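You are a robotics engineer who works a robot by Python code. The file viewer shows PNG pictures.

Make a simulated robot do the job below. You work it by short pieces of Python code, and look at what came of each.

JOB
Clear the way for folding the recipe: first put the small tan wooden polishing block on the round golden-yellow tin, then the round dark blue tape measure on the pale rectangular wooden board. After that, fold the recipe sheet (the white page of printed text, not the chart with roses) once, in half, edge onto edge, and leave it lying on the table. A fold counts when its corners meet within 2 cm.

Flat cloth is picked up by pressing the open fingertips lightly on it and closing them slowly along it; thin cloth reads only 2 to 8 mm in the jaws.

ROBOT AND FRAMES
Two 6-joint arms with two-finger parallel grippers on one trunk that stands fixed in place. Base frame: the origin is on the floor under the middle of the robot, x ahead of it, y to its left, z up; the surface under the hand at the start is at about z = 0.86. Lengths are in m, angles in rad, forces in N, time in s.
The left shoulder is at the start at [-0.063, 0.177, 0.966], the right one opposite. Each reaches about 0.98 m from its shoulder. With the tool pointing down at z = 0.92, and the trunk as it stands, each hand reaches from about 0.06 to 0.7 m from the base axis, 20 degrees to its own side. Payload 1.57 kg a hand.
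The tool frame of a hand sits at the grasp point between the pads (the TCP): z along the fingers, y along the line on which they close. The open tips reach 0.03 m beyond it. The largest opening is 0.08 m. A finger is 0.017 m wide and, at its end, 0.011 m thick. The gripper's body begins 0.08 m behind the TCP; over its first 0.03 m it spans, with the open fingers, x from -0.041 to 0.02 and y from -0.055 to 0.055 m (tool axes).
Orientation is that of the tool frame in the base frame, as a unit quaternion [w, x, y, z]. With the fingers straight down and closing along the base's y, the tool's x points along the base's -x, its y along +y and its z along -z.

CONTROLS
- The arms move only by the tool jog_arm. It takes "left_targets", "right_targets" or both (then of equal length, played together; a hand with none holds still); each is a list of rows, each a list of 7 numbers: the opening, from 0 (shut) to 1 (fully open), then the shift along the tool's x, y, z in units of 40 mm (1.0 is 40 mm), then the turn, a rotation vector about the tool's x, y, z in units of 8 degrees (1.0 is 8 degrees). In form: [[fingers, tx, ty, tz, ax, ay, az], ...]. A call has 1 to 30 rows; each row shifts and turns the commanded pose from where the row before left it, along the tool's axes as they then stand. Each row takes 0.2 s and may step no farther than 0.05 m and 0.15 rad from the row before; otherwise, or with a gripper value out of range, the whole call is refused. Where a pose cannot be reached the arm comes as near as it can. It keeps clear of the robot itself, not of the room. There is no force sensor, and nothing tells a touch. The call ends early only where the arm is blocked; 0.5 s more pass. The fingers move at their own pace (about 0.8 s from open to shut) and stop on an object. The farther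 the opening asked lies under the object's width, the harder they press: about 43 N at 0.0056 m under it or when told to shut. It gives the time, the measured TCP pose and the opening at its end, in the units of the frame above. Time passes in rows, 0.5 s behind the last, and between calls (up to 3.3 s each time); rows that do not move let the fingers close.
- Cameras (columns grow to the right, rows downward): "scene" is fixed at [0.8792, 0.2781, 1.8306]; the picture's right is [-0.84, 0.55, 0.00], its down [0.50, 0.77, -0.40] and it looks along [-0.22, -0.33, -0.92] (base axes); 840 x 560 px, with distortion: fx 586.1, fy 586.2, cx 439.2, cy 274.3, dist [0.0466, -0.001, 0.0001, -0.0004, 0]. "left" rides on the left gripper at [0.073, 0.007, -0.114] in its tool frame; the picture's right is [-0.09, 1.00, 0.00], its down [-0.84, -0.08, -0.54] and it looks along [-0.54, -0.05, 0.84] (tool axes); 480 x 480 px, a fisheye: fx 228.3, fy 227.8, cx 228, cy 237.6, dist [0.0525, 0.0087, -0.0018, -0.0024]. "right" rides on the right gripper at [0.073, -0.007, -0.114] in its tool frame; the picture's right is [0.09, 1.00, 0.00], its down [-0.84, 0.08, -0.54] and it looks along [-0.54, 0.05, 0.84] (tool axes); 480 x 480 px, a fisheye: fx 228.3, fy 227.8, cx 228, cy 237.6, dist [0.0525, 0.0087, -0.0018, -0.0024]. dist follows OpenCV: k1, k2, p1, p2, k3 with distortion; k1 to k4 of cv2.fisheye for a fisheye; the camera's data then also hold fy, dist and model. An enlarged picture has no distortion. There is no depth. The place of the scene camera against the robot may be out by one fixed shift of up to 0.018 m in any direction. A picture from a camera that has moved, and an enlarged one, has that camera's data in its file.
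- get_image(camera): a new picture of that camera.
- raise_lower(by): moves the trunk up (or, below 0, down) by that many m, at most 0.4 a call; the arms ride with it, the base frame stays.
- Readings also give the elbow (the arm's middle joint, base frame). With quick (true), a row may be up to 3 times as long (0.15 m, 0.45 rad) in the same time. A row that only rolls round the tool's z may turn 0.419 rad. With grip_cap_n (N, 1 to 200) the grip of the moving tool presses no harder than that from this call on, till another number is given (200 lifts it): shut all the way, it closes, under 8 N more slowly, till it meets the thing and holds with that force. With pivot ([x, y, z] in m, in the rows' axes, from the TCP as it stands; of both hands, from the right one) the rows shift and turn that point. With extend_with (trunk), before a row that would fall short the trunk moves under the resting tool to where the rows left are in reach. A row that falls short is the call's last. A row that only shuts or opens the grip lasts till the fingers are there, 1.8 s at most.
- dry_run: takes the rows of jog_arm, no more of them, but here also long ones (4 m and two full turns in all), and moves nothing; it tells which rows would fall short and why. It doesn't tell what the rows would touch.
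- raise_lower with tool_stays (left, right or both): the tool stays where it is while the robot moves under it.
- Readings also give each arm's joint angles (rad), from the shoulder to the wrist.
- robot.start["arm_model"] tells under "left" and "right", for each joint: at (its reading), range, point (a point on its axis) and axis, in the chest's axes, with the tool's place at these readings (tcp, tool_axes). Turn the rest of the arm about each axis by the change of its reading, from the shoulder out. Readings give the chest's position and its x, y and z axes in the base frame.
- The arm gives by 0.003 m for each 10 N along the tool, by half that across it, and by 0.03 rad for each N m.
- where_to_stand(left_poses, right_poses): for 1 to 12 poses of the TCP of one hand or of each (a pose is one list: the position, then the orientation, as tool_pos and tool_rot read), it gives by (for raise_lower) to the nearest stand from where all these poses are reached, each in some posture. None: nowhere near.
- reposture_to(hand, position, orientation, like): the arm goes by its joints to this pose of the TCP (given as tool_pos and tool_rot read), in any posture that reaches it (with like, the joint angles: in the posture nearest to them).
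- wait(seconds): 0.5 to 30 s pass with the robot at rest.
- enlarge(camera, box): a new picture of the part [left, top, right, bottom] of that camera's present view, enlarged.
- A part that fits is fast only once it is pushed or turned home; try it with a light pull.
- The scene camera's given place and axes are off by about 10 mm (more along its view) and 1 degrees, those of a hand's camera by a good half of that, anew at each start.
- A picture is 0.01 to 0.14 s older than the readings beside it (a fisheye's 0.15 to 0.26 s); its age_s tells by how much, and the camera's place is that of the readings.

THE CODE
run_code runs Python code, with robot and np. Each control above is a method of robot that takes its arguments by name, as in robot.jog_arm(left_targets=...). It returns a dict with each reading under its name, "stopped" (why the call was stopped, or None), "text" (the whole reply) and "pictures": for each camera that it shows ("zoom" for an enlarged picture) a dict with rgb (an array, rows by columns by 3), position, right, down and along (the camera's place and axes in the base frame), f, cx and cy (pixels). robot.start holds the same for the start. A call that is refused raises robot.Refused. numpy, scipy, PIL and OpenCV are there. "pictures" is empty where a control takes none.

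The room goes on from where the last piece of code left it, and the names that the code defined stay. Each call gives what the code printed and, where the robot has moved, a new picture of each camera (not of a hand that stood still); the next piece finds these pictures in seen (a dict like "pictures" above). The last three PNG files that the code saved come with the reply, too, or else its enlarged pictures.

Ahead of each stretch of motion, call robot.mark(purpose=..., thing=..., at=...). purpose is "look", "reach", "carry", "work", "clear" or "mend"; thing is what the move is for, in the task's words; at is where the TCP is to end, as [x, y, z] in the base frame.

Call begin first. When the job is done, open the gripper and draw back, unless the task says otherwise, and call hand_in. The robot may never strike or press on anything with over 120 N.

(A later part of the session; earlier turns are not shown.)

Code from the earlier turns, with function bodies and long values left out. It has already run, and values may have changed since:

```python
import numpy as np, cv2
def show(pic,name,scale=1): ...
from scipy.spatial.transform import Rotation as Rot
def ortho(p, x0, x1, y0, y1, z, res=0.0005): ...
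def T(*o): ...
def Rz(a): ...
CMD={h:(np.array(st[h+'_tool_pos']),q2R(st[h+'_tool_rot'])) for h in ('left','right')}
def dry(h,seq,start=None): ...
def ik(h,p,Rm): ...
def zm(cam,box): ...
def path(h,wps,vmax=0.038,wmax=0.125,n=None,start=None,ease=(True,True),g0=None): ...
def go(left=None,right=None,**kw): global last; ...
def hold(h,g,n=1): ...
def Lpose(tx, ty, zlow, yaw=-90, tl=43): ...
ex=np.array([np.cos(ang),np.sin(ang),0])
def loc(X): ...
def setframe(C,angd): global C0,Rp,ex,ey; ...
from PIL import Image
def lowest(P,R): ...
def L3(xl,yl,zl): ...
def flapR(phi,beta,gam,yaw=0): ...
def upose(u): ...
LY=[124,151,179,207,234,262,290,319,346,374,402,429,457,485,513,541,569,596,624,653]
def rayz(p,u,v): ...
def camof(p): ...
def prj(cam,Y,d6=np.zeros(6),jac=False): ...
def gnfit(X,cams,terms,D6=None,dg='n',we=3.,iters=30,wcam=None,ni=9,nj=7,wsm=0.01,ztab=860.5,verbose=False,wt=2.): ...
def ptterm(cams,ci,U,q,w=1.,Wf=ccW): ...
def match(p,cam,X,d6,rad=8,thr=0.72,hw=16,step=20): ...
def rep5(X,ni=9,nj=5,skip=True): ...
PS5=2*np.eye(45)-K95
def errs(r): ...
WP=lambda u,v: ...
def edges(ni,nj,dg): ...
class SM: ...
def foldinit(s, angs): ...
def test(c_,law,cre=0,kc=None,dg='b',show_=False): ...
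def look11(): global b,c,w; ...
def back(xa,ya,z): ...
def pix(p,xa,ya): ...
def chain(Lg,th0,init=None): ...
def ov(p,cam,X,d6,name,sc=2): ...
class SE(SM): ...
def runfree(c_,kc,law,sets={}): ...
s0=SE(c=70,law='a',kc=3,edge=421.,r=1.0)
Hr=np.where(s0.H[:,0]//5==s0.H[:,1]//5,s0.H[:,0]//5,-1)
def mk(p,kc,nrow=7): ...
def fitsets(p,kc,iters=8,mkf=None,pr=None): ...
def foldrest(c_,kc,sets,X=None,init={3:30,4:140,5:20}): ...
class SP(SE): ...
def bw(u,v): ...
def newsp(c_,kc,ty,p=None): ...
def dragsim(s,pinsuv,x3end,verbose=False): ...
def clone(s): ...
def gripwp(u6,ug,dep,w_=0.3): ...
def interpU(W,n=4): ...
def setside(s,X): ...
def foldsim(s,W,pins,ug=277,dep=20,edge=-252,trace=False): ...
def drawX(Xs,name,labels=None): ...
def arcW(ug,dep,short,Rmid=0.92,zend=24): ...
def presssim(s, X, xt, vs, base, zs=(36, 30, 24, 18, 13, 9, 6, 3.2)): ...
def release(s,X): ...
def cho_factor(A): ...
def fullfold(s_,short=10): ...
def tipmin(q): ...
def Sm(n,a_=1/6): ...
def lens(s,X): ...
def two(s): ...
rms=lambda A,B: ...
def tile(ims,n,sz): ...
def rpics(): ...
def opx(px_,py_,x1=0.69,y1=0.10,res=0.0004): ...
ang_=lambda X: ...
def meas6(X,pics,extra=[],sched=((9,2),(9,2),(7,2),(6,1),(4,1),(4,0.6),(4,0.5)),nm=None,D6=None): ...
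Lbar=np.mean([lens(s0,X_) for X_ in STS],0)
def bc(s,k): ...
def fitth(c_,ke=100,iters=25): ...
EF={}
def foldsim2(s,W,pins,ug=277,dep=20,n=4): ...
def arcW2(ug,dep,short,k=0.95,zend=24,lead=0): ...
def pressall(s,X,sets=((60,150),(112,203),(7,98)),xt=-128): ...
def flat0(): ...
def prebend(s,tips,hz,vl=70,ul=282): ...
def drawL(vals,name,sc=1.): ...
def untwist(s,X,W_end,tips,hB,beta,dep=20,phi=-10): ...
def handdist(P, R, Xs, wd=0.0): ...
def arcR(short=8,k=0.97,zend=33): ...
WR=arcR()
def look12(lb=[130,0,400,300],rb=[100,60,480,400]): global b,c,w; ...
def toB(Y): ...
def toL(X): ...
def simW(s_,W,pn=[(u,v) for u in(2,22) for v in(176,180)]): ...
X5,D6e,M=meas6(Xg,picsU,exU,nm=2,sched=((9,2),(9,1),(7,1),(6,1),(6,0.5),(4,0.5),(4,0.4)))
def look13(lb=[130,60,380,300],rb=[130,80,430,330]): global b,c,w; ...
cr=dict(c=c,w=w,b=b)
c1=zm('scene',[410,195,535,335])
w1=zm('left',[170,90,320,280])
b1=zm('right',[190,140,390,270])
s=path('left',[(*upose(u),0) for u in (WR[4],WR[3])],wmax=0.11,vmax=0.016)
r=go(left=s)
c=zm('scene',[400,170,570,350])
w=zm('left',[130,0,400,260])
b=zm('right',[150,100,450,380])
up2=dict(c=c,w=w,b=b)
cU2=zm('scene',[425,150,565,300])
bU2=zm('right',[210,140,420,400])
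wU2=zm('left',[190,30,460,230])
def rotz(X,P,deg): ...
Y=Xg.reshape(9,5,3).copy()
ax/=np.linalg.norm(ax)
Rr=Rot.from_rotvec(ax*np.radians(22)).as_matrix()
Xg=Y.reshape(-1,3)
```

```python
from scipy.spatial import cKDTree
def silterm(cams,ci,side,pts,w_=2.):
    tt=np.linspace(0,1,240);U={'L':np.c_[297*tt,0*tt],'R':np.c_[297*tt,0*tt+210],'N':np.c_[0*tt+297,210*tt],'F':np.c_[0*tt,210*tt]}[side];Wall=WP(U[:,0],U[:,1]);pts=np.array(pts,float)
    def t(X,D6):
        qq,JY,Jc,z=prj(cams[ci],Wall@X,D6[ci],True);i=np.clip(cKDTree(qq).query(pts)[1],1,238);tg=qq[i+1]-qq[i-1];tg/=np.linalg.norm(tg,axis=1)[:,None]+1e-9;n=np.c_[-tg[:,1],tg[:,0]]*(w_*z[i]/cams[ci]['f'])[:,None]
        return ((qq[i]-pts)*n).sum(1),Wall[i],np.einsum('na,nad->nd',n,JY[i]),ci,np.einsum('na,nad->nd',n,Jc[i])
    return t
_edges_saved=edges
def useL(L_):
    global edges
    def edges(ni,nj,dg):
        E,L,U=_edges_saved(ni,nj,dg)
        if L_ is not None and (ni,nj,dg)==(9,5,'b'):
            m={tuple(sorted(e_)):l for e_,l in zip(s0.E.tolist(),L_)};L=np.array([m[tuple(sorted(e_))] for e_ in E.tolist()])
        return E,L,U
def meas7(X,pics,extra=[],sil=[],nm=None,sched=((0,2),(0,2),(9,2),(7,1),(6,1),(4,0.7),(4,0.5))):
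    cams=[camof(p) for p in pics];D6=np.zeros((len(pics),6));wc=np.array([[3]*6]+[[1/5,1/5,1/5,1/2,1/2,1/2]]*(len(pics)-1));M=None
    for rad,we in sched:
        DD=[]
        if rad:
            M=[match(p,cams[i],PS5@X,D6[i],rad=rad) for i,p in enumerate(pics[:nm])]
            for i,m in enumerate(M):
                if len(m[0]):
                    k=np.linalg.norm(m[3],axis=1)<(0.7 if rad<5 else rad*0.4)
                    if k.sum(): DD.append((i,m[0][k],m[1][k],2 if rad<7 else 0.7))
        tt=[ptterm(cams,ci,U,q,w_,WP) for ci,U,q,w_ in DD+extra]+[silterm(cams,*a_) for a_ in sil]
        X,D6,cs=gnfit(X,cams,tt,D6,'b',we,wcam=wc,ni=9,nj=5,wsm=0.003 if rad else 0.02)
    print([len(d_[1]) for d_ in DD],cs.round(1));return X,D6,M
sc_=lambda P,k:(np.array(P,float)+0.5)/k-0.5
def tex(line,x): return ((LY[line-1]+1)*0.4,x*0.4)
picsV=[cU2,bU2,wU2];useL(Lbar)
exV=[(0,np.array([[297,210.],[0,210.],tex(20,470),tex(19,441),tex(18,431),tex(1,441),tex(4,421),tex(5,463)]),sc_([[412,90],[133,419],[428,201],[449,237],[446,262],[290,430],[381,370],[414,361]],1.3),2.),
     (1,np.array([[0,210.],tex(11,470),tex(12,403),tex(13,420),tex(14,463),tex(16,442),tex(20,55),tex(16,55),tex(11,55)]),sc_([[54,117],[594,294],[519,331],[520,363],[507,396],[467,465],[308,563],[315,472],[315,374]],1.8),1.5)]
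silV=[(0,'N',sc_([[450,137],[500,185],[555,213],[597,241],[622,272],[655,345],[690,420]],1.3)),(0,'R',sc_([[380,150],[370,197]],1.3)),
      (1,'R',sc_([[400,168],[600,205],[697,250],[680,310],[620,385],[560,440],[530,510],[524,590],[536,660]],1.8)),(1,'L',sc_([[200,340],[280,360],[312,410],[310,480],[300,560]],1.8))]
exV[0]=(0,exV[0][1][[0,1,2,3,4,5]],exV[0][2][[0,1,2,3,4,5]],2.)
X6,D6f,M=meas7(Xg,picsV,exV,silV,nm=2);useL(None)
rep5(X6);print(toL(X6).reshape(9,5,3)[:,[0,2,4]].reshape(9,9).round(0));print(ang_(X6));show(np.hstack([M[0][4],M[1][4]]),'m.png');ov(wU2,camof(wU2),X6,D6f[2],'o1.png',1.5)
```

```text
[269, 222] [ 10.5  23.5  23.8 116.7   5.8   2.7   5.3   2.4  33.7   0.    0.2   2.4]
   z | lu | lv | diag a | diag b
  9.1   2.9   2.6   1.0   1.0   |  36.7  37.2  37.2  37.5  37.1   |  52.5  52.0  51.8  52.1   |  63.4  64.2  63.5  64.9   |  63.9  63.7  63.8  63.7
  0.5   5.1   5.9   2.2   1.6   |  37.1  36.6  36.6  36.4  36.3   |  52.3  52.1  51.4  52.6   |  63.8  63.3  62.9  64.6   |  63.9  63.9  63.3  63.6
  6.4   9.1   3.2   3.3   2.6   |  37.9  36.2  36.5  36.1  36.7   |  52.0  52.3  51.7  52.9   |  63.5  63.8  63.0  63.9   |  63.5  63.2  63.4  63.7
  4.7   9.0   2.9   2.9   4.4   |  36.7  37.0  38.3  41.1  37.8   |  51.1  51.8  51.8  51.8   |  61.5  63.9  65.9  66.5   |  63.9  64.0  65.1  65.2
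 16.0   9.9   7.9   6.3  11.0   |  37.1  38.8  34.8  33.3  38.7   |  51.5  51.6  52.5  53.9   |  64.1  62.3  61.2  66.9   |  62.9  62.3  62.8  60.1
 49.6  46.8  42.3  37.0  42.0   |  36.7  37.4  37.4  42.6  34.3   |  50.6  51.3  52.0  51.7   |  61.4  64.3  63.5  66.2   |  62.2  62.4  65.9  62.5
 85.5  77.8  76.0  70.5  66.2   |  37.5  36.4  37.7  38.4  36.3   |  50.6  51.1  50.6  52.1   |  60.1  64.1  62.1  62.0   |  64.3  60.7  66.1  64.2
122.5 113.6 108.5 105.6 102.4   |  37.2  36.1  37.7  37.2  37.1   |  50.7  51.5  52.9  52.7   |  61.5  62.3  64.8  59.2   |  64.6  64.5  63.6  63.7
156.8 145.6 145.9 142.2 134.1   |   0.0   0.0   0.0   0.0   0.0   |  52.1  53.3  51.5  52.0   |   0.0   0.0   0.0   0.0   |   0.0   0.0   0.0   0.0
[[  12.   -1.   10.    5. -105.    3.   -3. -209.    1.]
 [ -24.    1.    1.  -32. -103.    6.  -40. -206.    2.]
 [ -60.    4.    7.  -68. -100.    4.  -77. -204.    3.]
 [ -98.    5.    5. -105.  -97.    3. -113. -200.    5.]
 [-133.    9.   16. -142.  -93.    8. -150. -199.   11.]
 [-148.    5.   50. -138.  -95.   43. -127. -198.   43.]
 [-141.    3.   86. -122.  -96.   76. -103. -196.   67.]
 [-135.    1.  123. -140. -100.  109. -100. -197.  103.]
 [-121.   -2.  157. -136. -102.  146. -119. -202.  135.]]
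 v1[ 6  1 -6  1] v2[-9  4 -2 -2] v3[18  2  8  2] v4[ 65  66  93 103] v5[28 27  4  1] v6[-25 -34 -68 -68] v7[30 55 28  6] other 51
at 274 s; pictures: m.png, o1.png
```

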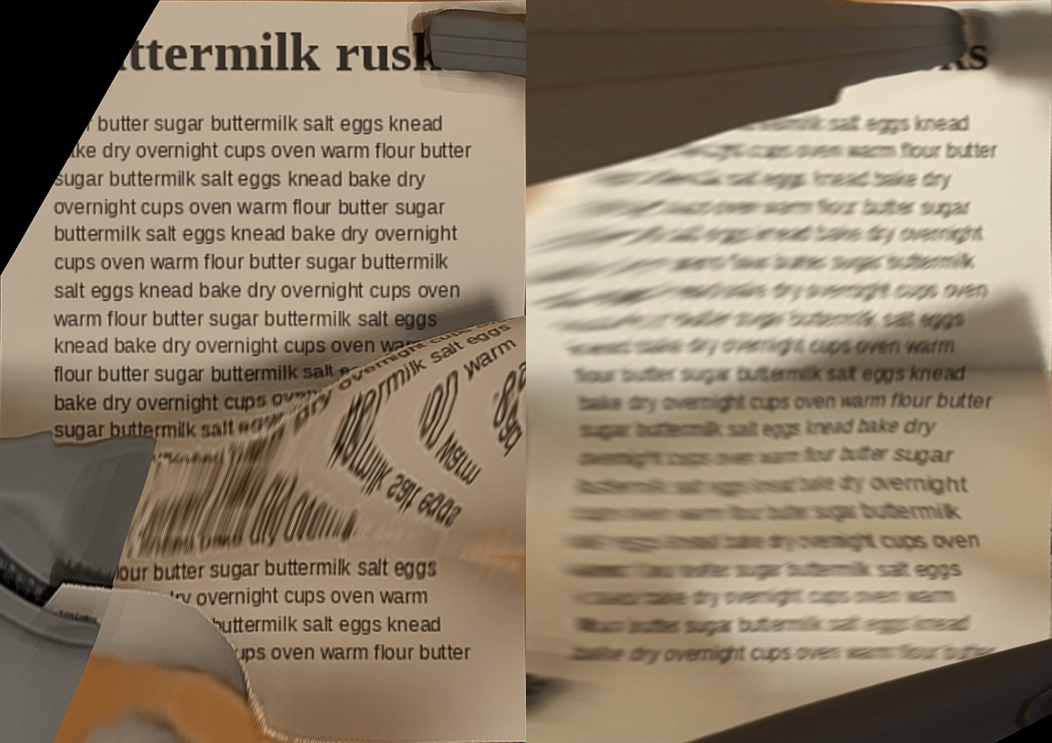

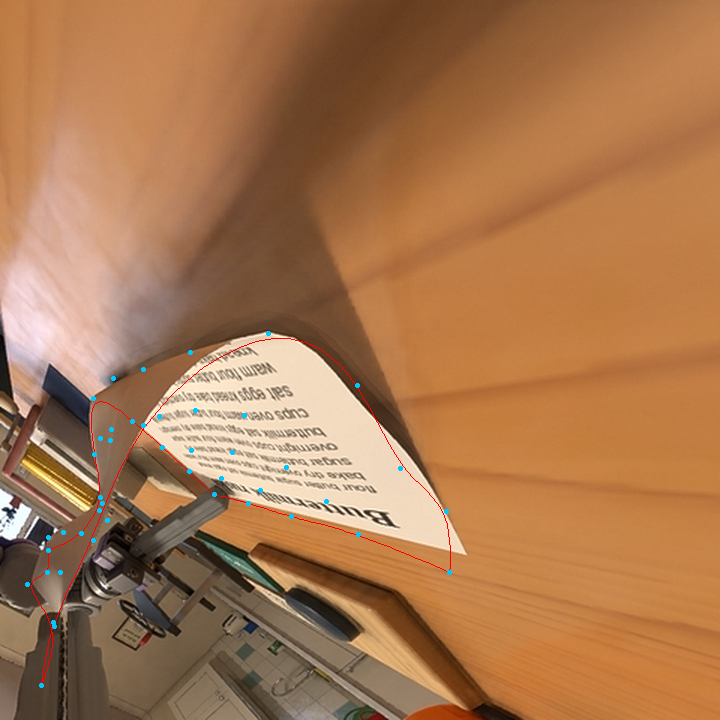

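```python
p0,R0=CMD['right'];Ph,Rh=Lpose(0.595,-0.215,0.895,90,43)
s=path('right',[(p0+[-0.001,-0.006,0.012],R0,0),(p0+[-0.018,-0.048,0.030],Rh,0),(Ph,Rh,0)],vmax=0.02)
cam_=Ph+Rh@np.array([0.073,-0.007,-0.114]);print(len(s),cam_,dry('right',s)['text'])
print(ortho.__name__, [np.round(Ph+Rh@np.array(q),3) for q in ((0.095,0,-0.135),(0.095,0,-0.095),(0.02,0,-0.11))])
```

```text
8 [ 0.602  -0.3604  0.9563] every row is in reach
ortho [array([ 0.595, -0.391,  0.957]), array([ 0.595, -0.364,  0.927]), array([ 0.595, -0.319,  0.99 ])]
at 274 s; pictures: scene
```

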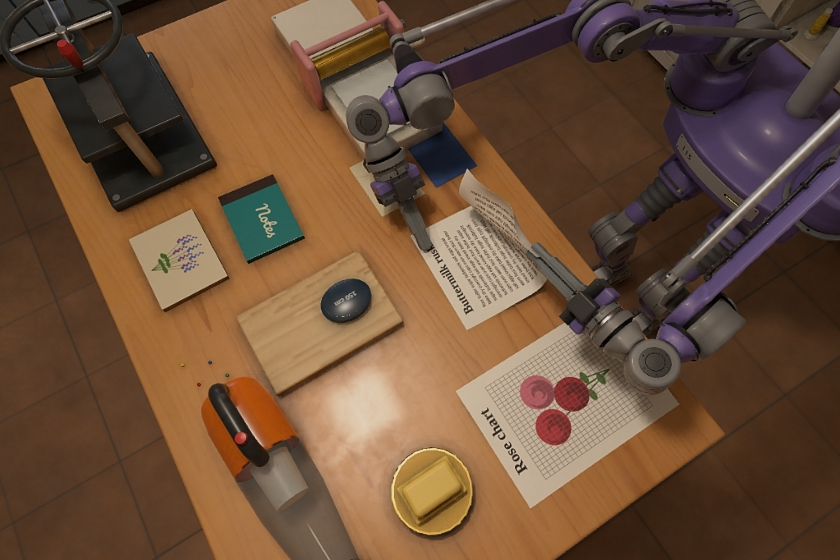

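```python
robot.mark(purpose='clear',thing='recipe sheet',at=[float(v) for v in Ph])
r=go(right=s);errs(r)
def look14(sb=[400,160,580,350],lb=[130,0,460,300],rb=[110,100,400,380]):
    global c,w,b
    c=zm('scene',sb);w=zm('left',lb);b=zm('right',rb)
    c_=np.array(Image.fromarray(c['rgb']).resize((int(c['rgb'].shape[1]*640/c['rgb'].shape[0]),640),Image.LANCZOS))
    show(np.hstack([c_[:,120:-120],tile([w['rgb'],b['rgb']],2,(640,640))]),'w.png')
look14()
```

```text
left [0.5386 0.0404 0.9949] err mm [-0.4  0.6  1.7] rot deg [ 0.09  0.15 -0.25] w 0.0018
right [ 0.5952 -0.2289  0.9213] err mm [ 0.2  0.3 -1.4] rot deg [ 0.15 -0.09  0.23] w 0.0002
stopped: None clock 275.8 chest [-0.0921, -0.0008, 0.9697]
left [-0.4  0.6  1.7] [ 1.5  2.7 -4.3] 0.0018
right [ 0.2  0.3 -1.4] [ 2.6 -1.6  3.9] 0.0002
at 276 s; pictures: scene, right, w.png
```

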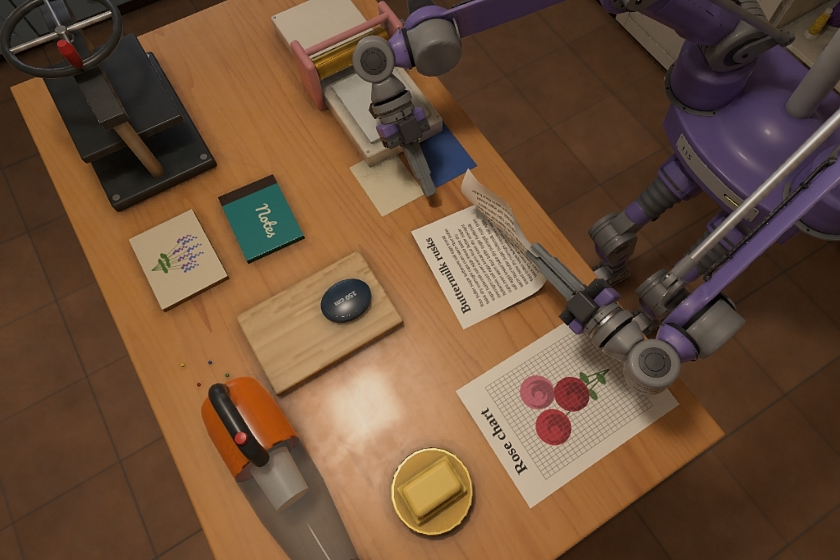

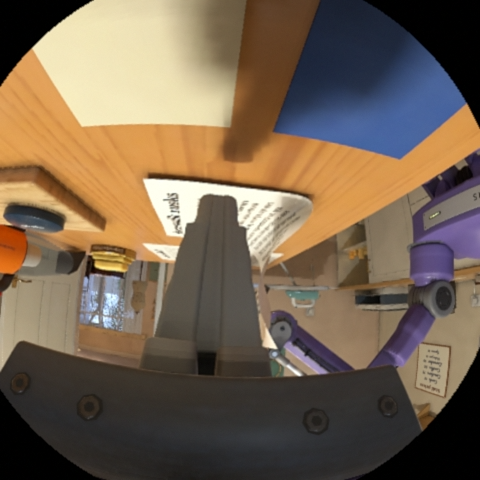

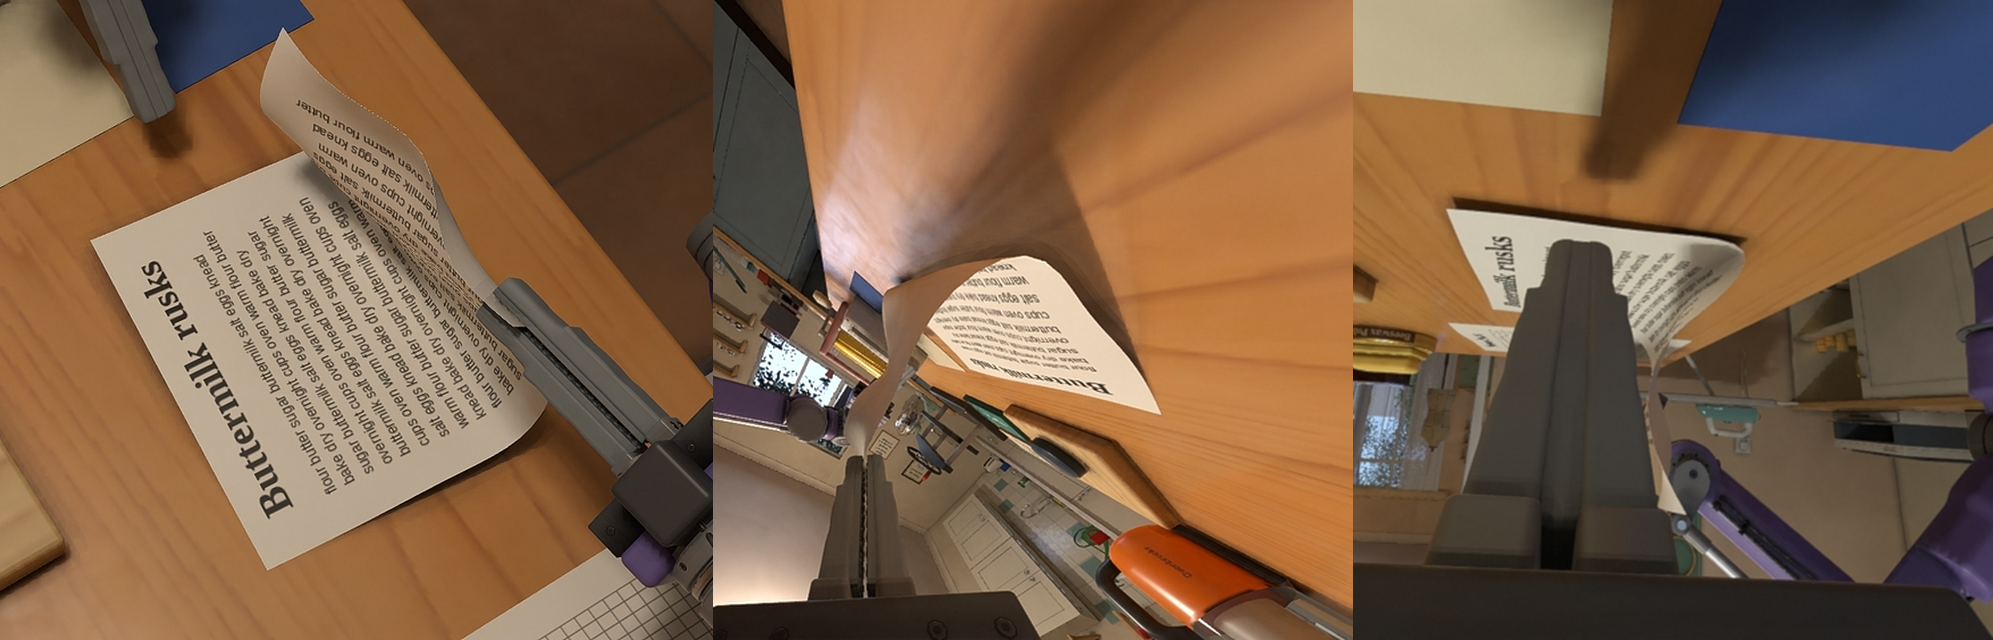

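```python
def corners_scene(p,guess,z=0.862):
    # sub-pixel corners near the guesses, on the plane z
    im,G=ortho(p,0.46,0.74,-0.22,0.10,z,0.0004);g=cv2.cvtColor(im,cv2.COLOR_RGB2GRAY);hs=cv2.cvtColor(im,cv2.COLOR_RGB2HSV)[...,1].astype(np.float32)
    pts=np.array([[(0.10-y)/0.0004,(0.74-x)/0.0004] for x,y in guess],np.float32)[:,None]
    q=cv2.cornerSubPix(cv2.GaussianBlur(hs,(0,0),1.2),pts,(12,12),(-1,-1),(3,40,0.01))[:,0];return np.c_[0.74-q[:,1]*0.0004,0.10-q[:,0]*0.0004]
CD=corners_scene(c,[(0.675,0.035),(0.661,-0.174)]);print(CD)
setframe(CD[0],np.degrees(np.arctan2(CD[1,0]-CD[0,0],CD[0,1]-CD[1,1])));print(ex,loc(CMD['left'][0]+0.03*CMD['left'][1][:,2]))
def arcp(ang,rad,phi,beta,y=-24): return (-147+rad*np.cos(np.radians(ang)),y,10+rad*np.sin(np.radians(ang)),phi,beta,0)
u1=arcp(60,124,36,8,-27);print(u1,upose(u1)[0])
robot.mark(purpose='work',thing='recipe sheet',at=[float(v) for v in upose(u1)[0]])
s=path('left',[(*upose(arcp(74,124,45,7,-28)),0),(*upose(u1),0)],wmax=0.1,vmax=0.012);print(len(s))
r=go(left=s);look14()
```

```text
Traceback (most recent call last):
  File "code307", line 6, in <module>
    CD=corners_scene(c,[(0.675,0.035),(0.661,-0.174)]);print(CD)
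  File "code307", line 5, in corners_scene
    q=cv2.cornerSubPix(cv2.GaussianBlur(hs,(0,0),1.2),pts,(12,12),(-1,-1),(3,40,0.01))[:,0];return np.c_[0.74-q[:,1]*0.0004,0.10-q[:,0]*0.0004]
      ~~~~~~~~~~~~~~~~^^^^^^^^^^^^^^^^^^^^^^^^^^^^^^^^^^^^^^^^^^^^^^^^^^^^^^^^^^^^^^^^
cv2.error: OpenCV(4.12.0) :-1: error: (-5:Bad argument) in function 'cornerSubPix'
> Overload resolution failed:
>  - Layout of the output array corners is incompatible with cv::Mat
>  - Expected Ptr<cv::UMat> for argument 'corners'
at 276 s; pictures: none, as the robot has not moved
```

```python
def corners_scene(p,guess,z=0.862):
    im,G=ortho(p,0.46,0.74,-0.22,0.10,z,0.0004);hs=cv2.cvtColor(im,cv2.COLOR_RGB2HSV)[...,1].astype(np.float32)
    pts=np.ascontiguousarray(np.array([[(0.10-y)/0.0004,(0.74-x)/0.0004] for x,y in guess],np.float32).reshape(-1,1,2))
    q=cv2.cornerSubPix(cv2.GaussianBlur(hs,(0,0),1.2),pts,(14,14),(-1,-1),(3,40,0.01))[:,0];return np.c_[0.74-q[:,1]*0.0004,0.10-q[:,0]*0.0004].astype(float)
def onplane(p,u,v,z=0.862): o,d=rayz(p,u,v);return o+d*(z-o[2])/d[2]
k_=c['rgb'].shape[0]/640
g_=[onplane(c,(268+120)*k_,569*k_)[:2],onplane(c,(91+120)*k_,240*k_)[:2]];print(g_)
CD=corners_scene(c,g_);print(CD)
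an_=np.degrees(np.arctan2(CD[1,0]-CD[0,0],CD[0,1]-CD[1,1]));assert abs(an_+4)<3 and abs(CD[0,0]-0.675)<0.008
setframe(CD[0],an_);print(an_,loc(CMD['left'][0]+0.03*CMD['left'][1][:,2]))
def arcp(ang,rad,phi,beta,y=-24): return (-147+rad*np.cos(np.radians(ang)),y,10+rad*np.sin(np.radians(ang)),phi,beta,0)
u1=arcp(60,124,36,8,-27);print(u1,upose(u1)[0])
robot.mark(purpose='work',thing='recipe sheet',at=[float(v) for v in upose(u1)[0]])
s=path('left',[(*upose(arcp(74,124,45,7,-28)),0),(*upose(u1),0)],wmax=0.1,vmax=0.012);print(len(s))
r=go(left=s);look14()
```

```text
[array([0.6779, 0.0316]), array([ 0.6566, -0.1782])]
[[ 0.6787  0.0318]
 [ 0.6573 -0.1787]]
-5.809528793463009 [-133.7822  -35.4534  130.2717]
(np.float64(-84.99999999999999), -27, np.float64(117.38715006927039), 36, 8, 0) [0.5919 0.0433 0.9818]
8
left [0.5935 0.0432 0.9831] err mm [ 1.6 -0.1  1.3] rot deg [ 0.22 -0.26 -0.07] w 0.0018
right [ 0.595  -0.2289  0.9214] err mm [ 0.   0.3 -1.3] rot deg [ 0.15 -0.09  0.23] w 0.0002
stopped: None clock 277.8 chest [-0.0921, -0.0008, 0.9697]
at 278 s; pictures: scene, left, w.png
```

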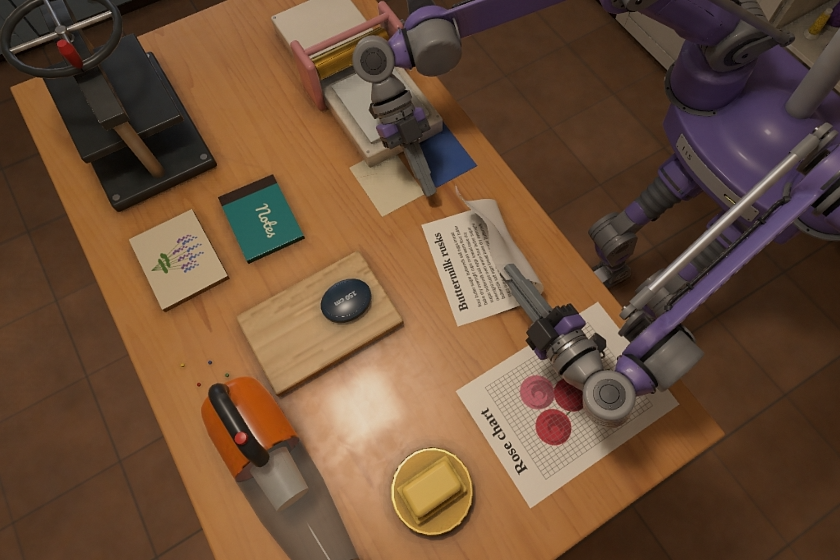

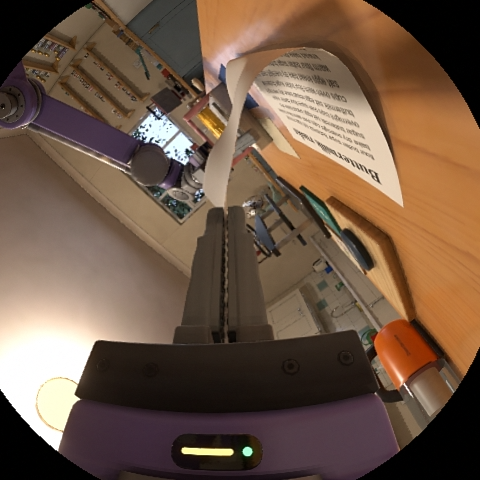

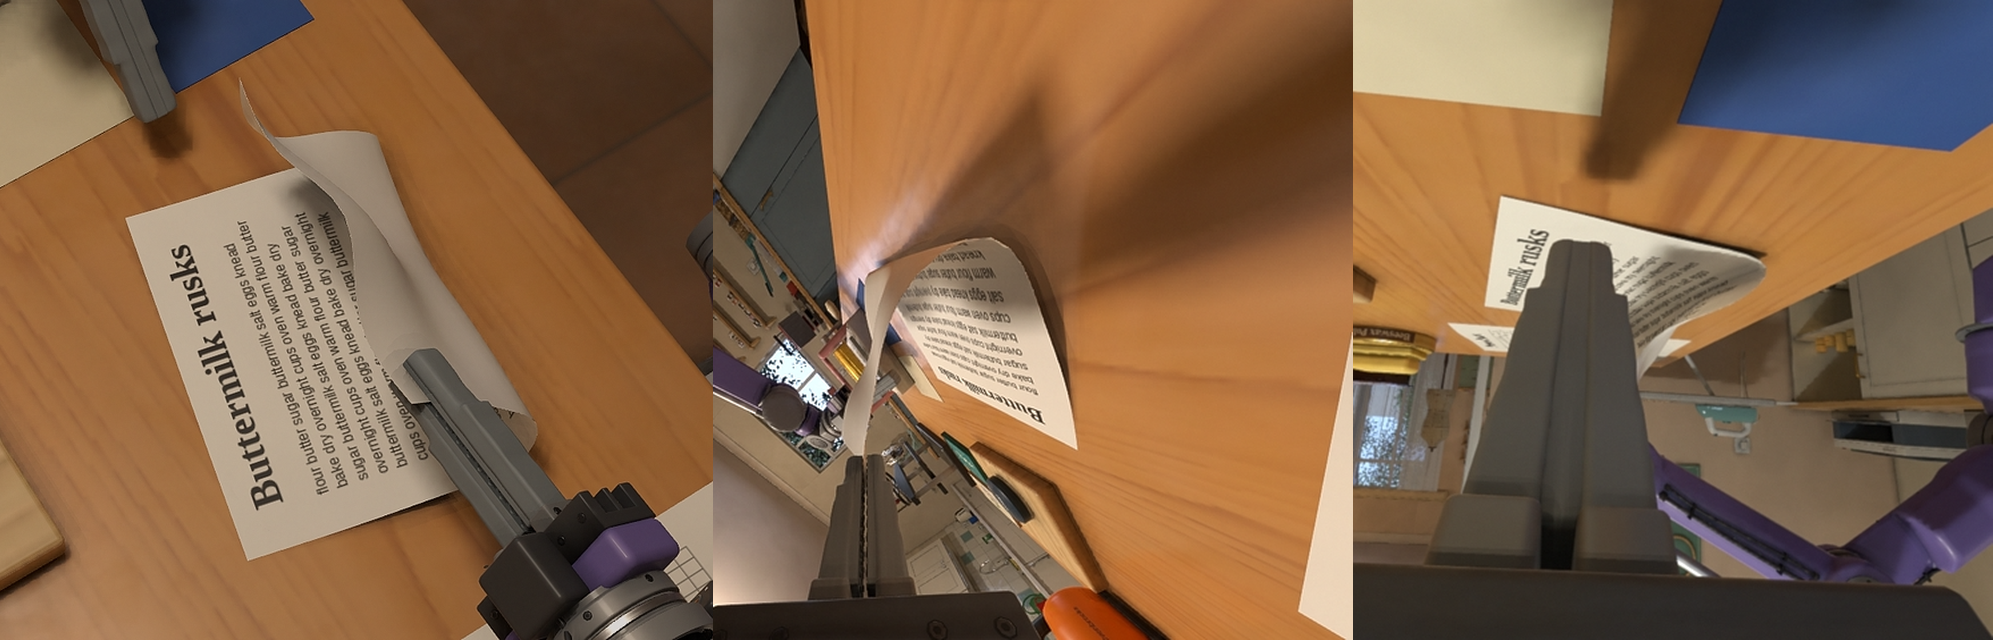

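```python
h60=dict(c=c,w=w,b=b)
robot.mark(purpose='mend',thing='recipe sheet',at=[float(v) for v in CMD['left'][0]])
r=go(left=hold('left',0.4,2));look14()
```

```text
left [0.5935 0.0437 0.9831] err mm [1.6 0.4 1.3] rot deg [-0.14 -0.05 -0.  ] w 0.0314
right [ 0.595  -0.2289  0.9214] err mm [ 0.   0.3 -1.3] rot deg [ 0.15 -0.09  0.23] w 0.0002
stopped: None clock 279.1 chest [-0.0921, -0.0008, 0.9697]
at 279 s; pictures: scene, left, w.png
```

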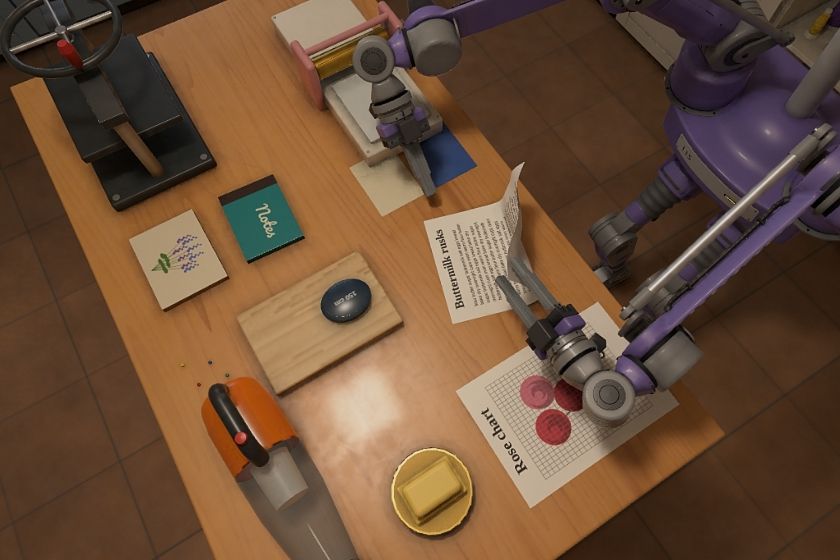

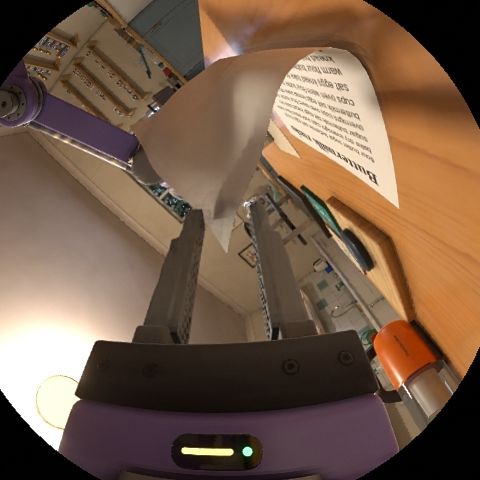

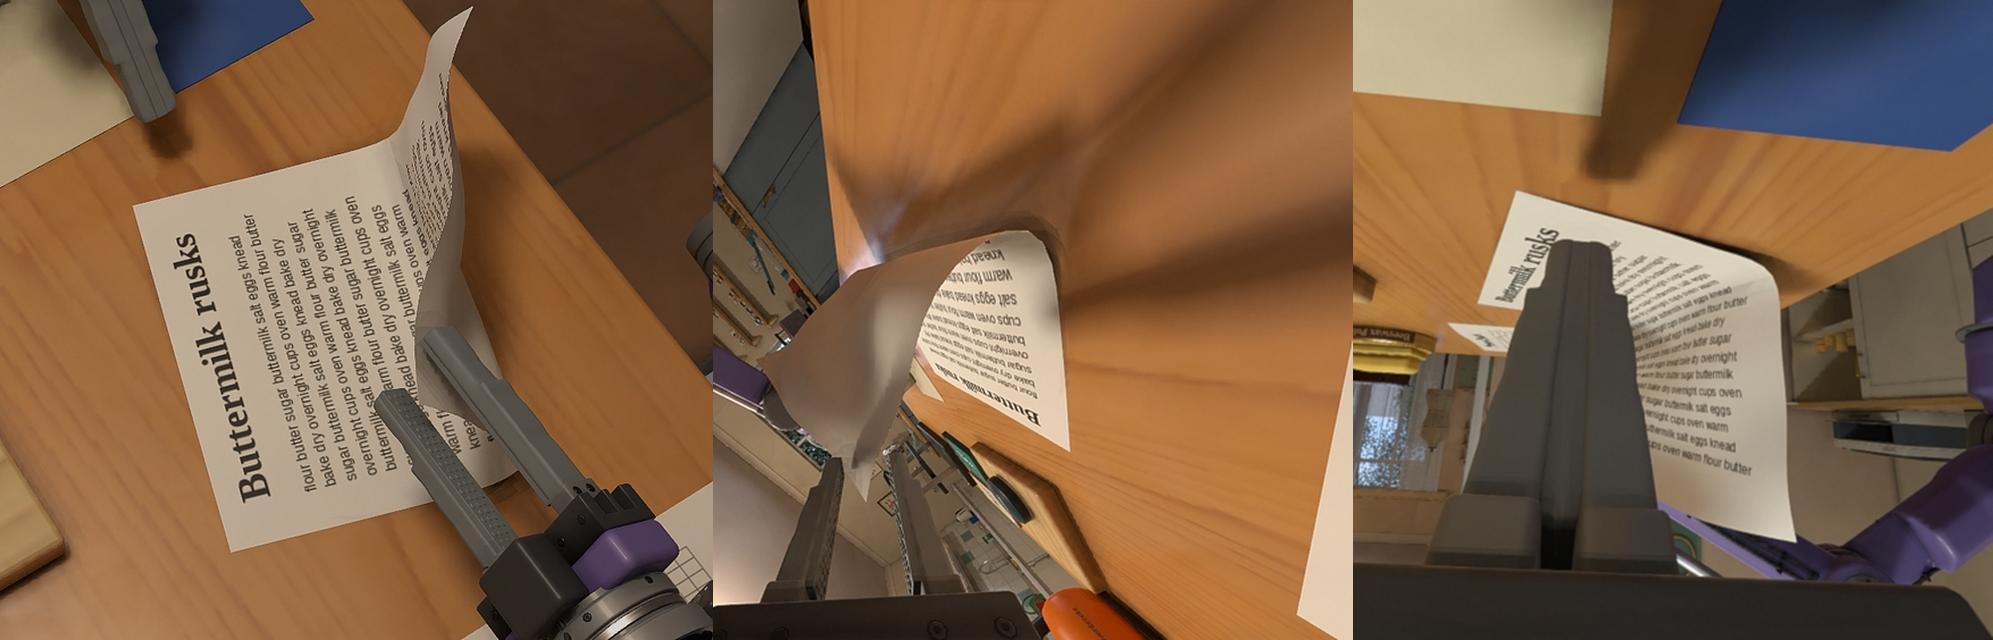

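```python
rl=dict(c=c,w=w,b=b)
cR=zm('scene',[410,150,560,335]);bR=zm('right',[200,140,380,350]);wR=zm('left',[110,30,420,270]);rl.update(c1=cR,b1=bR,w1=wR)
k_=c['rgb'].shape[0]/640;kb=480/640
g_=[onplane(c,(231+120)*k_,552*k_)[:2],onplane(c,(133+120)*k_,206*k_)[:2]];CD=corners_scene(c,g_);an_=np.degrees(np.arctan2(CD[1,0]-CD[0,0],CD[0,1]-CD[1,1]));print(CD,an_)
Ap=T((c,(472+120)*k_,7*k_),(b,(1795-1353)*kb,542*kb));Bp=T((c,(462+120)*k_,412*k_),(w,(863-713)*kb,503*kb));print(Ap,Bp)
def toBf(Y,C_=None,a_=None): return Y@Rz(an_ if a_ is None else a_).T+np.r_[(CD[0] if C_ is None else C_)*1000,859.5]
def toLf(X,C_=None,a_=None): return (X-np.r_[(CD[0] if C_ is None else C_)*1000,859.5])@Rz(an_ if a_ is None else a_)
s_=clone(EF[120]);s_.ty=3.;s_.edge=-1e9;s_.th0[Hr==4]=np.radians(70);Y=foldinit(s_,{4:90})
s_.wp=[(np.eye(45)[0],np.array([0,0,2.]),np.full(3,1.)),(np.eye(45)[4],np.array([0,-210,1.]),np.full(3,1.)),(np.eye(45)[44],toLf(Ap[0]*1000),np.full(3,1.)),(np.eye(45)[40],toLf(Bp[0]*1000),np.full(3,1.))]
Xg=toBf(s_.relax(Y,iters=400));ov(cR,camof(cR),Xg,np.zeros(6),'o1.png',1.3);ov(bR,camof(bR),Xg,np.zeros(6),'o2.png',1.5);ov(wR,camof(wR),Xg,np.zeros(6),'o3.png',1.5)
```

```text
[[ 0.6891  0.0137]
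 [ 0.6263 -0.1847]] -17.57257222300987
(array([ 0.4704, -0.1157,  1.0153]), [0.0005, 0.0005]) (array([0.5927, 0.0501, 0.9893]), [0.0038, 0.0038])
at 279 s; pictures: o1.png, o2.png, o3.png
```

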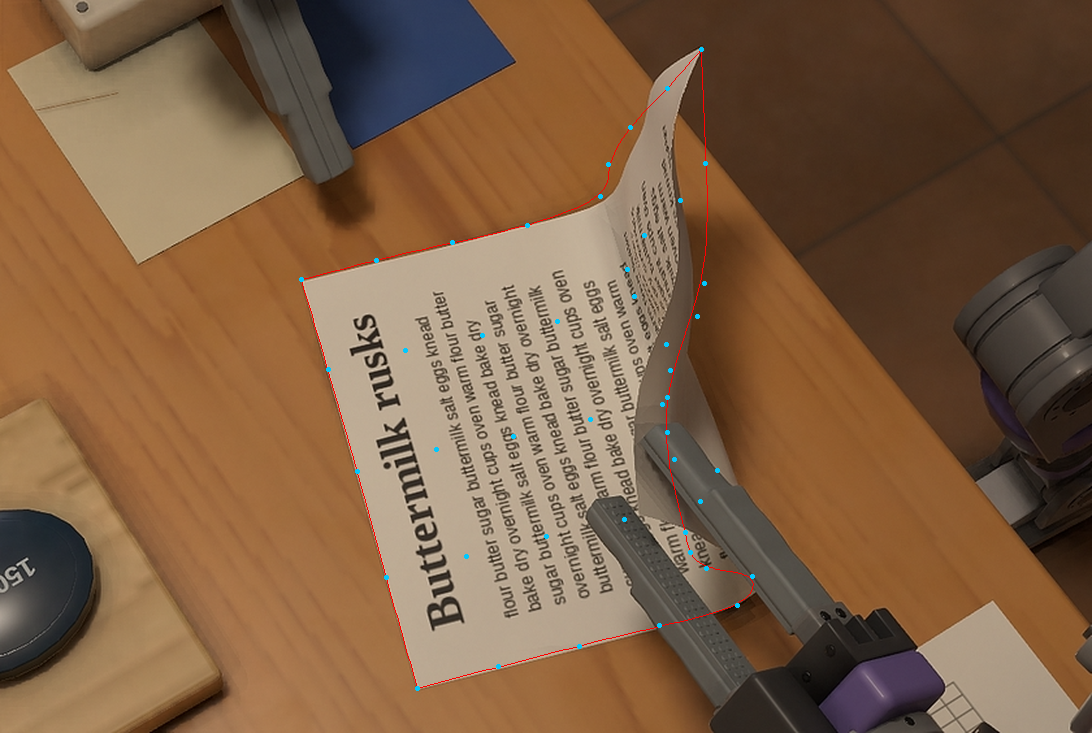

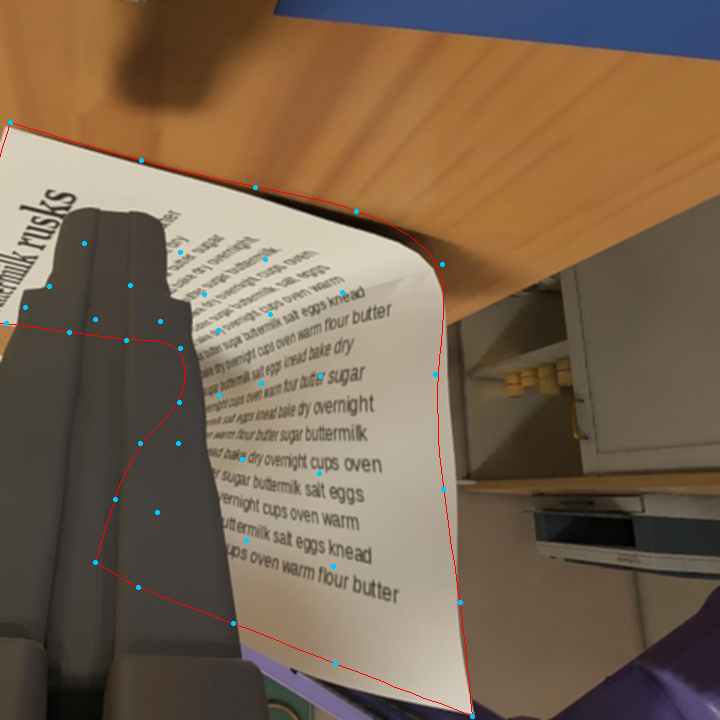

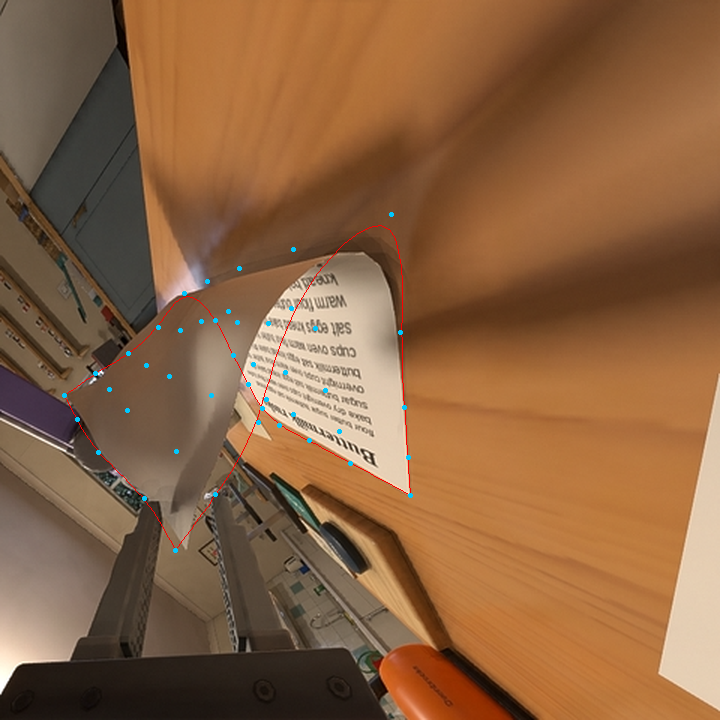

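```python
Bp=T((cR,*sc_([637,512],1.3)),(wR,*sc_([187,549],1.5)));print(Bp)
picsR=[cR,bR,wR];useL(Lbar)
exR=[(0,np.array([[297,210.],[0,210.],[0,0.],[297,0.]]),sc_([[701,50],[302,280],[418,688],[637,512]],1.3),2.),
     (1,np.array([[297,210.],[0,210.],tex(20,470),tex(11,470)]),sc_([[471,716],[9,126],[398,596],[392,310]],1.5),1.),(2,np.array([[297,0.],[0,0.]]),sc_([[187,549],[410,495]],1.5),2.)]
silR=[(0,'R',sc_([[660,75],[648,110],[630,160],[610,198],[560,215],[450,242]],1.3),1.),(0,'N',sc_([[685,90],[674,140],[682,200],[691,260]],1.3),1.),
      (1,'R',sc_([[140,163],[300,213],[410,248],[440,285],[449,380],[457,480],[460,600]],1.5),1.),(1,'N',sc_([[260,652],[340,683],[410,704]],1.5),1.),
      (2,'L',sc_([[406,400],[400,300],[385,265],[360,253],[300,275],[265,320],[245,380],[228,440],[205,490]],1.5),1.)]
X7,D6g,M=meas7(Xg,picsR,exR,silR,nm=3,sched=((0,2),(0,2),(7,2),(6,1),(4,0.7),(4,0.5)));useL(None)
rep5(X7);print(toLf(X7).reshape(9,5,3)[:,[0,2,4]].reshape(9,9).round(0));print(ang_(X7))
ov(cR,camof(cR),X7,D6g[0],'o1.png',1.);ov(wR,camof(wR),X7,D6g[2],'o3.png',1.5)
```

```text
(array([0.6045, 0.0342, 0.9916]), [0.0005, 0.0005])
[218, 215, 112] [ 4.1  8.8  7.7  1.6  2.2  0.6  3.4  1.3  0.8  0.8  2.  10.5  0.   0.2  2.8]
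   z | lu | lv | diag a | diag b
  2.1   2.6   2.2   4.0   2.1   |  36.6  37.2  36.9  37.2  36.9   |  52.4  51.8  51.4  53.0   |  63.8  63.7  63.0  64.9   |  63.9  63.7  63.6  64.4
  2.0   4.0   5.8   4.7   3.0   |  36.8  36.6  36.7  36.7  36.4   |  52.0  52.0  51.3  52.9   |  63.5  63.4  63.1  64.6   |  63.6  63.7  63.2  63.8
  2.4   6.1   3.2   3.0   4.3   |  37.2  36.0  36.4  36.3  37.0   |  51.9  52.1  51.6  52.8   |  63.3  63.4  63.0  64.4   |  63.9  63.2  63.3  63.8
  0.4   7.7   3.5   3.9   7.3   |  37.3  36.7  37.9  39.7  38.1   |  52.2  51.9  51.7  52.5   |  63.1  63.8  65.1  65.4   |  64.2  63.5  64.6  64.9
 10.1   9.2   8.9   9.2  12.4   |  36.5  38.0  36.3  39.7  37.9   |  52.1  51.3  52.3  52.1   |  64.1  62.5  64.0  63.5   |  62.8  63.6  63.6  65.0
 45.6  46.1  44.9  47.7  50.0   |  37.4  36.6  36.8  36.6  36.4   |  50.7  50.8  52.2  52.2   |  62.3  59.9  62.3  64.0   |  62.9  62.2  63.0  63.5
 72.1  72.2  80.5  83.8  86.0   |  37.2  36.9  36.4  36.3  36.9   |  50.3  50.8  51.2  52.3   |  58.1  64.1  61.9  63.5   |  64.0  61.3  64.4  63.9
106.0 108.6 116.6 119.4 122.8   |  37.7  37.4  36.1  37.2  37.5   |  50.5  51.0  52.4  52.7   |  58.4  63.5  62.9  58.2   |  65.4  63.2  65.0  65.2
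132.5 143.9 151.8 155.4 156.1   |   0.0   0.0   0.0   0.0   0.0   |  51.6  52.4  52.5  51.5   |   0.0   0.0   0.0   0.0   |   0.0   0.0   0.0   0.0
[[  -0.    0.    3.    0. -104.    3.   -0. -208.    3.]
 [ -37.   -0.    2.  -37. -104.    6.  -37. -208.    4.]
 [ -73.   -0.    3.  -73. -104.    4.  -74. -208.    5.]
 [-111.   -0.    1. -110. -104.    4. -110. -208.    8.]
 [-147.    0.   11. -147. -103.    9. -148. -208.   13.]
 [-155.   -2.   46. -152. -103.   45. -152. -204.   50.]
 [-128.   -2.   73. -143. -100.   81. -157. -202.   86.]
 [-113.    0.  107. -144.  -96.  117. -156. -200.  123.]
 [ -87.   -6.  133. -136.  -93.  152. -169. -189.  157.]]
 v1[-2 -2 -5 -4] v2[-6  7  3  0] v3[13  2  7  3] v4[75 68 75 96] v5[58 52  0 -1] v6[-21 -18   6  -2] v7[52 20 23 11] other 47
at 279 s; pictures: o1.png, o3.png
```

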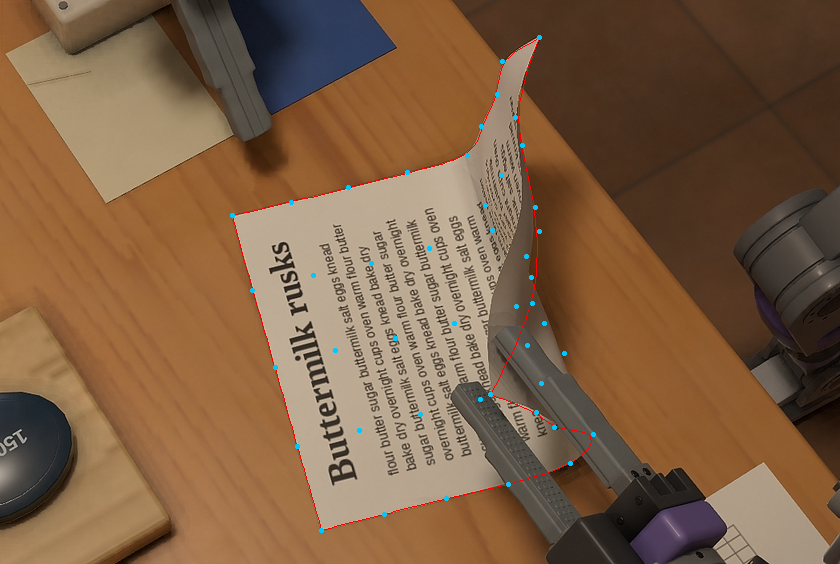

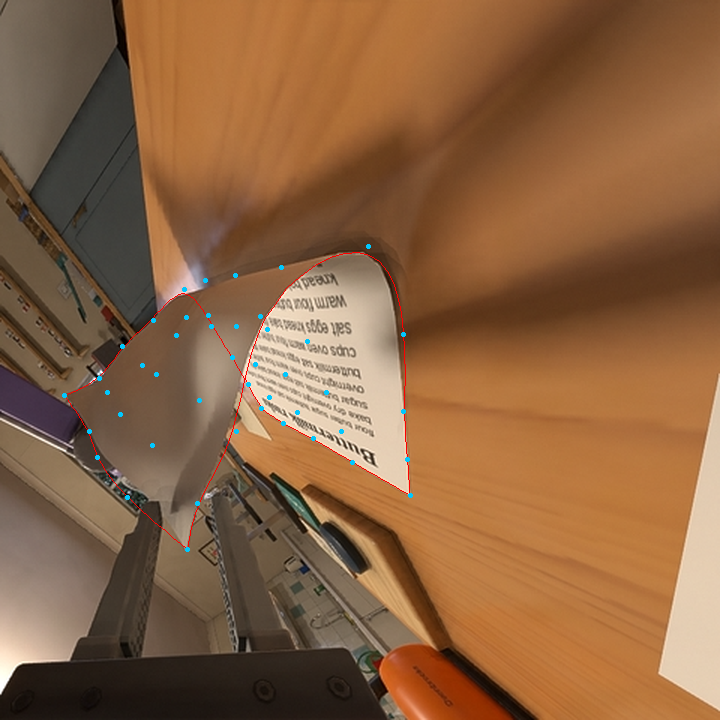

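```python
np.set_printoptions(precision=1)
Y5=toL(X5);Y7=toLf(X7);I45=np.eye(45)
def bc2(s,k):
    s.pins={};s.up=[];s.edge=-1e9
    if k==5: s.wp=[(I45[i],Y5[i],np.full(3,1.)) for i in (40,35,36)]+[(bw(u,178),np.r_[(bw(u,178)@Y5)[:2],1.],np.full(3,1.)) for u in (2,22)];return Y5
    s.wp=[(bw(280,20),bw(280,20)@Y7,np.full(3,1.))]+[(I45[i],Y7[i],np.array([0.05,0.05,0])) for i in (0,4,15)];return Y7
for c_ in (55,70,85,100,120,150):
    o=[]
    for k in (5,7):
        s=clone(EF[c_]);s.ty=3.;Y=bc2(s,k);X=s.relax(Y,iters=400);F=(s.wp[0][0]@X-s.wp[0][1])*s.wp[0][2]
        o.append('%d: rms %.1f A %s z4 %s %s'%(k,np.sqrt(((X-Y)**2).sum(1).mean()),X[44].round(0),X[20:25,2].round(0),' '.join(ang_(X).split(' v')[3:6])))
    print(c_,o[0],'\n   ',o[1],'F',(F*297).round(0))
print('meas 5',Y5[44].round(0),Y5[20:25,2].round(0),' '.join(ang_(Y5).split(' v')[3:6]));print('meas 7',Y7[44].round(0),Y7[20:25,2].round(0),' '.join(ang_(Y7).split(' v')[3:6]))
```

```text
55 5: rms 8.6 A [-168. -204.  147.] z4 [21. 14.  9.  3.  2.] 3[15  3 12  5] 4[36 34 55 78] 5[40 25 -6 -7] 
    7: rms 58.2 A [ -26. -141.    1.] z4 [21. 12.  5.  1.  1.] 3[20  8 14  6] 4[ 52  62  92 112] 5[46 39 27 10] F [  19.  -31. -119.]
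70 5: rms 19.2 A [-217. -205.  137.] z4 [19. 14. 11.  7.  7.] 3[17  6 16 11] 4[33 28 44 56] 5[39 30  0 -2] 
    7: rms 43.4 A [ -24. -183.   81.] z4 [20. 13.  9.  7. 10.] 3[20 12 19 13] 4[47 55 82 97] 5[48 44 21 14] F [ 17.  57. -39.]
85 5: rms 20.0 A [-222. -203.  138.] z4 [18. 14. 13. 11. 13.] 3[18  9 18 15] 4[33 26 38 45] 5[38 31  0 -2] 
    7: rms 19.1 A [ -94. -200.  153.] z4 [15. 12. 12. 13. 16.] 3[22 15 23 19] 4[48 48 62 70] 5[54 51 17 10] F [-19. 100.  30.]
100 5: rms 19.9 A [-223. -203.  140.] z4 [18. 14. 13. 12. 16.] 3[19 11 19 18] 4[32 25 35 40] 5[37 31  0 -2] 
    7: rms 16.4 A [-107. -199.  163.] z4 [13. 13. 15. 16. 22.] 3[22 17 26 25] 4[47 44 54 59] 5[55 50 15  8] F [-50. 156. 116.]
120 5: rms 19.8 A [-223. -202.  142.] z4 [18. 15. 15. 14. 19.] 3[20 12 21 19] 4[31 23 31 36] 5[36 31 -1 -2] 
    7: rms 17.4 A [-110. -198.  170.] z4 [13. 13. 17. 20. 27.] 3[22 18 28 28] 4[45 40 47 51] 5[54 49 12  7] F [-106.  243.  262.]
150 5: rms 19.6 A [-223. -201.  144.] z4 [20. 15. 16. 16. 22.] 3[20 13 21 18] 4[29 21 28 34] 5[35 31 -2 -3] 
    7: rms 20.2 A [-112. -196.  177.] z4 [12. 14. 19. 24. 33.] 3[22 19 29 28] 4[43 37 42 46] 5[53 46  9  5] F [-253.  364.  541.]
meas 5 [-166. -201.  155.] [13. 10. 10. 11. 16.] 3[10  6 11 11] 4[53 46 60 78] 5[ 22   9 -25 -23]
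meas 7 [-169. -189.  157.] [11. 10.  9. 10. 13.] 3[13  2  7  3] 4[75 68 75 96] 5[58 52  0 -1]
at 279 s; pictures: none, as the robot has not moved
```

```python
np.set_printoptions(precision=4)
setframe(CD[0],an_)
def pushpose(xl,yl,zl,phi,beta,yaw,w_):
    R=flapR(phi,beta,0,yaw);return L3(xl,yl,zl)+R[:,1]*w_/2-0.03*R[:,2],R,w_/0.08
pl,Rl=CMD['left'];print(loc(pl+0.03*Rl[:,2]-0.016*Rl[:,1]))
wp_=[pushpose(-89,-29,110,32,8,13,0.028),pushpose(-65,-35,92,20,10,14,0.024),pushpose(-46.5,-36,68,8,12,15,0.024)]
s=path('left',wp_,wmax=0.1,vmax=0.012);print(len(s),dry('left',s)['text'],[round(lowest(q[0],q[1]),3) for q in wp_],ik('left',*wp_[-1][:2]))
robot.mark(purpose='work',thing='recipe sheet',at=[float(v) for v in wp_[-1][0]])
r=go(left=s);look14()
```

```text
[-101.8025  -33.7751  130.2054]
9 every row is in reach [np.float64(0.915), np.float64(0.902), np.float64(0.884)] [ 0.092  0.997  0.     1.798  1.363  1.643 -0.322  0.608]
left [0.6362 0.0258 0.9252] err mm [0.1 0.6 1.6] rot deg [ 0.16 -0.03 -0.22] w 0.0254
right [ 0.595  -0.2289  0.9214] err mm [ 0.   0.3 -1.3] rot deg [ 0.15 -0.09  0.23] w 0.0002
stopped: None clock 281.6 chest [-0.0921, -0.0008, 0.9697]
at 283 s; pictures: scene, left, w.png
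```

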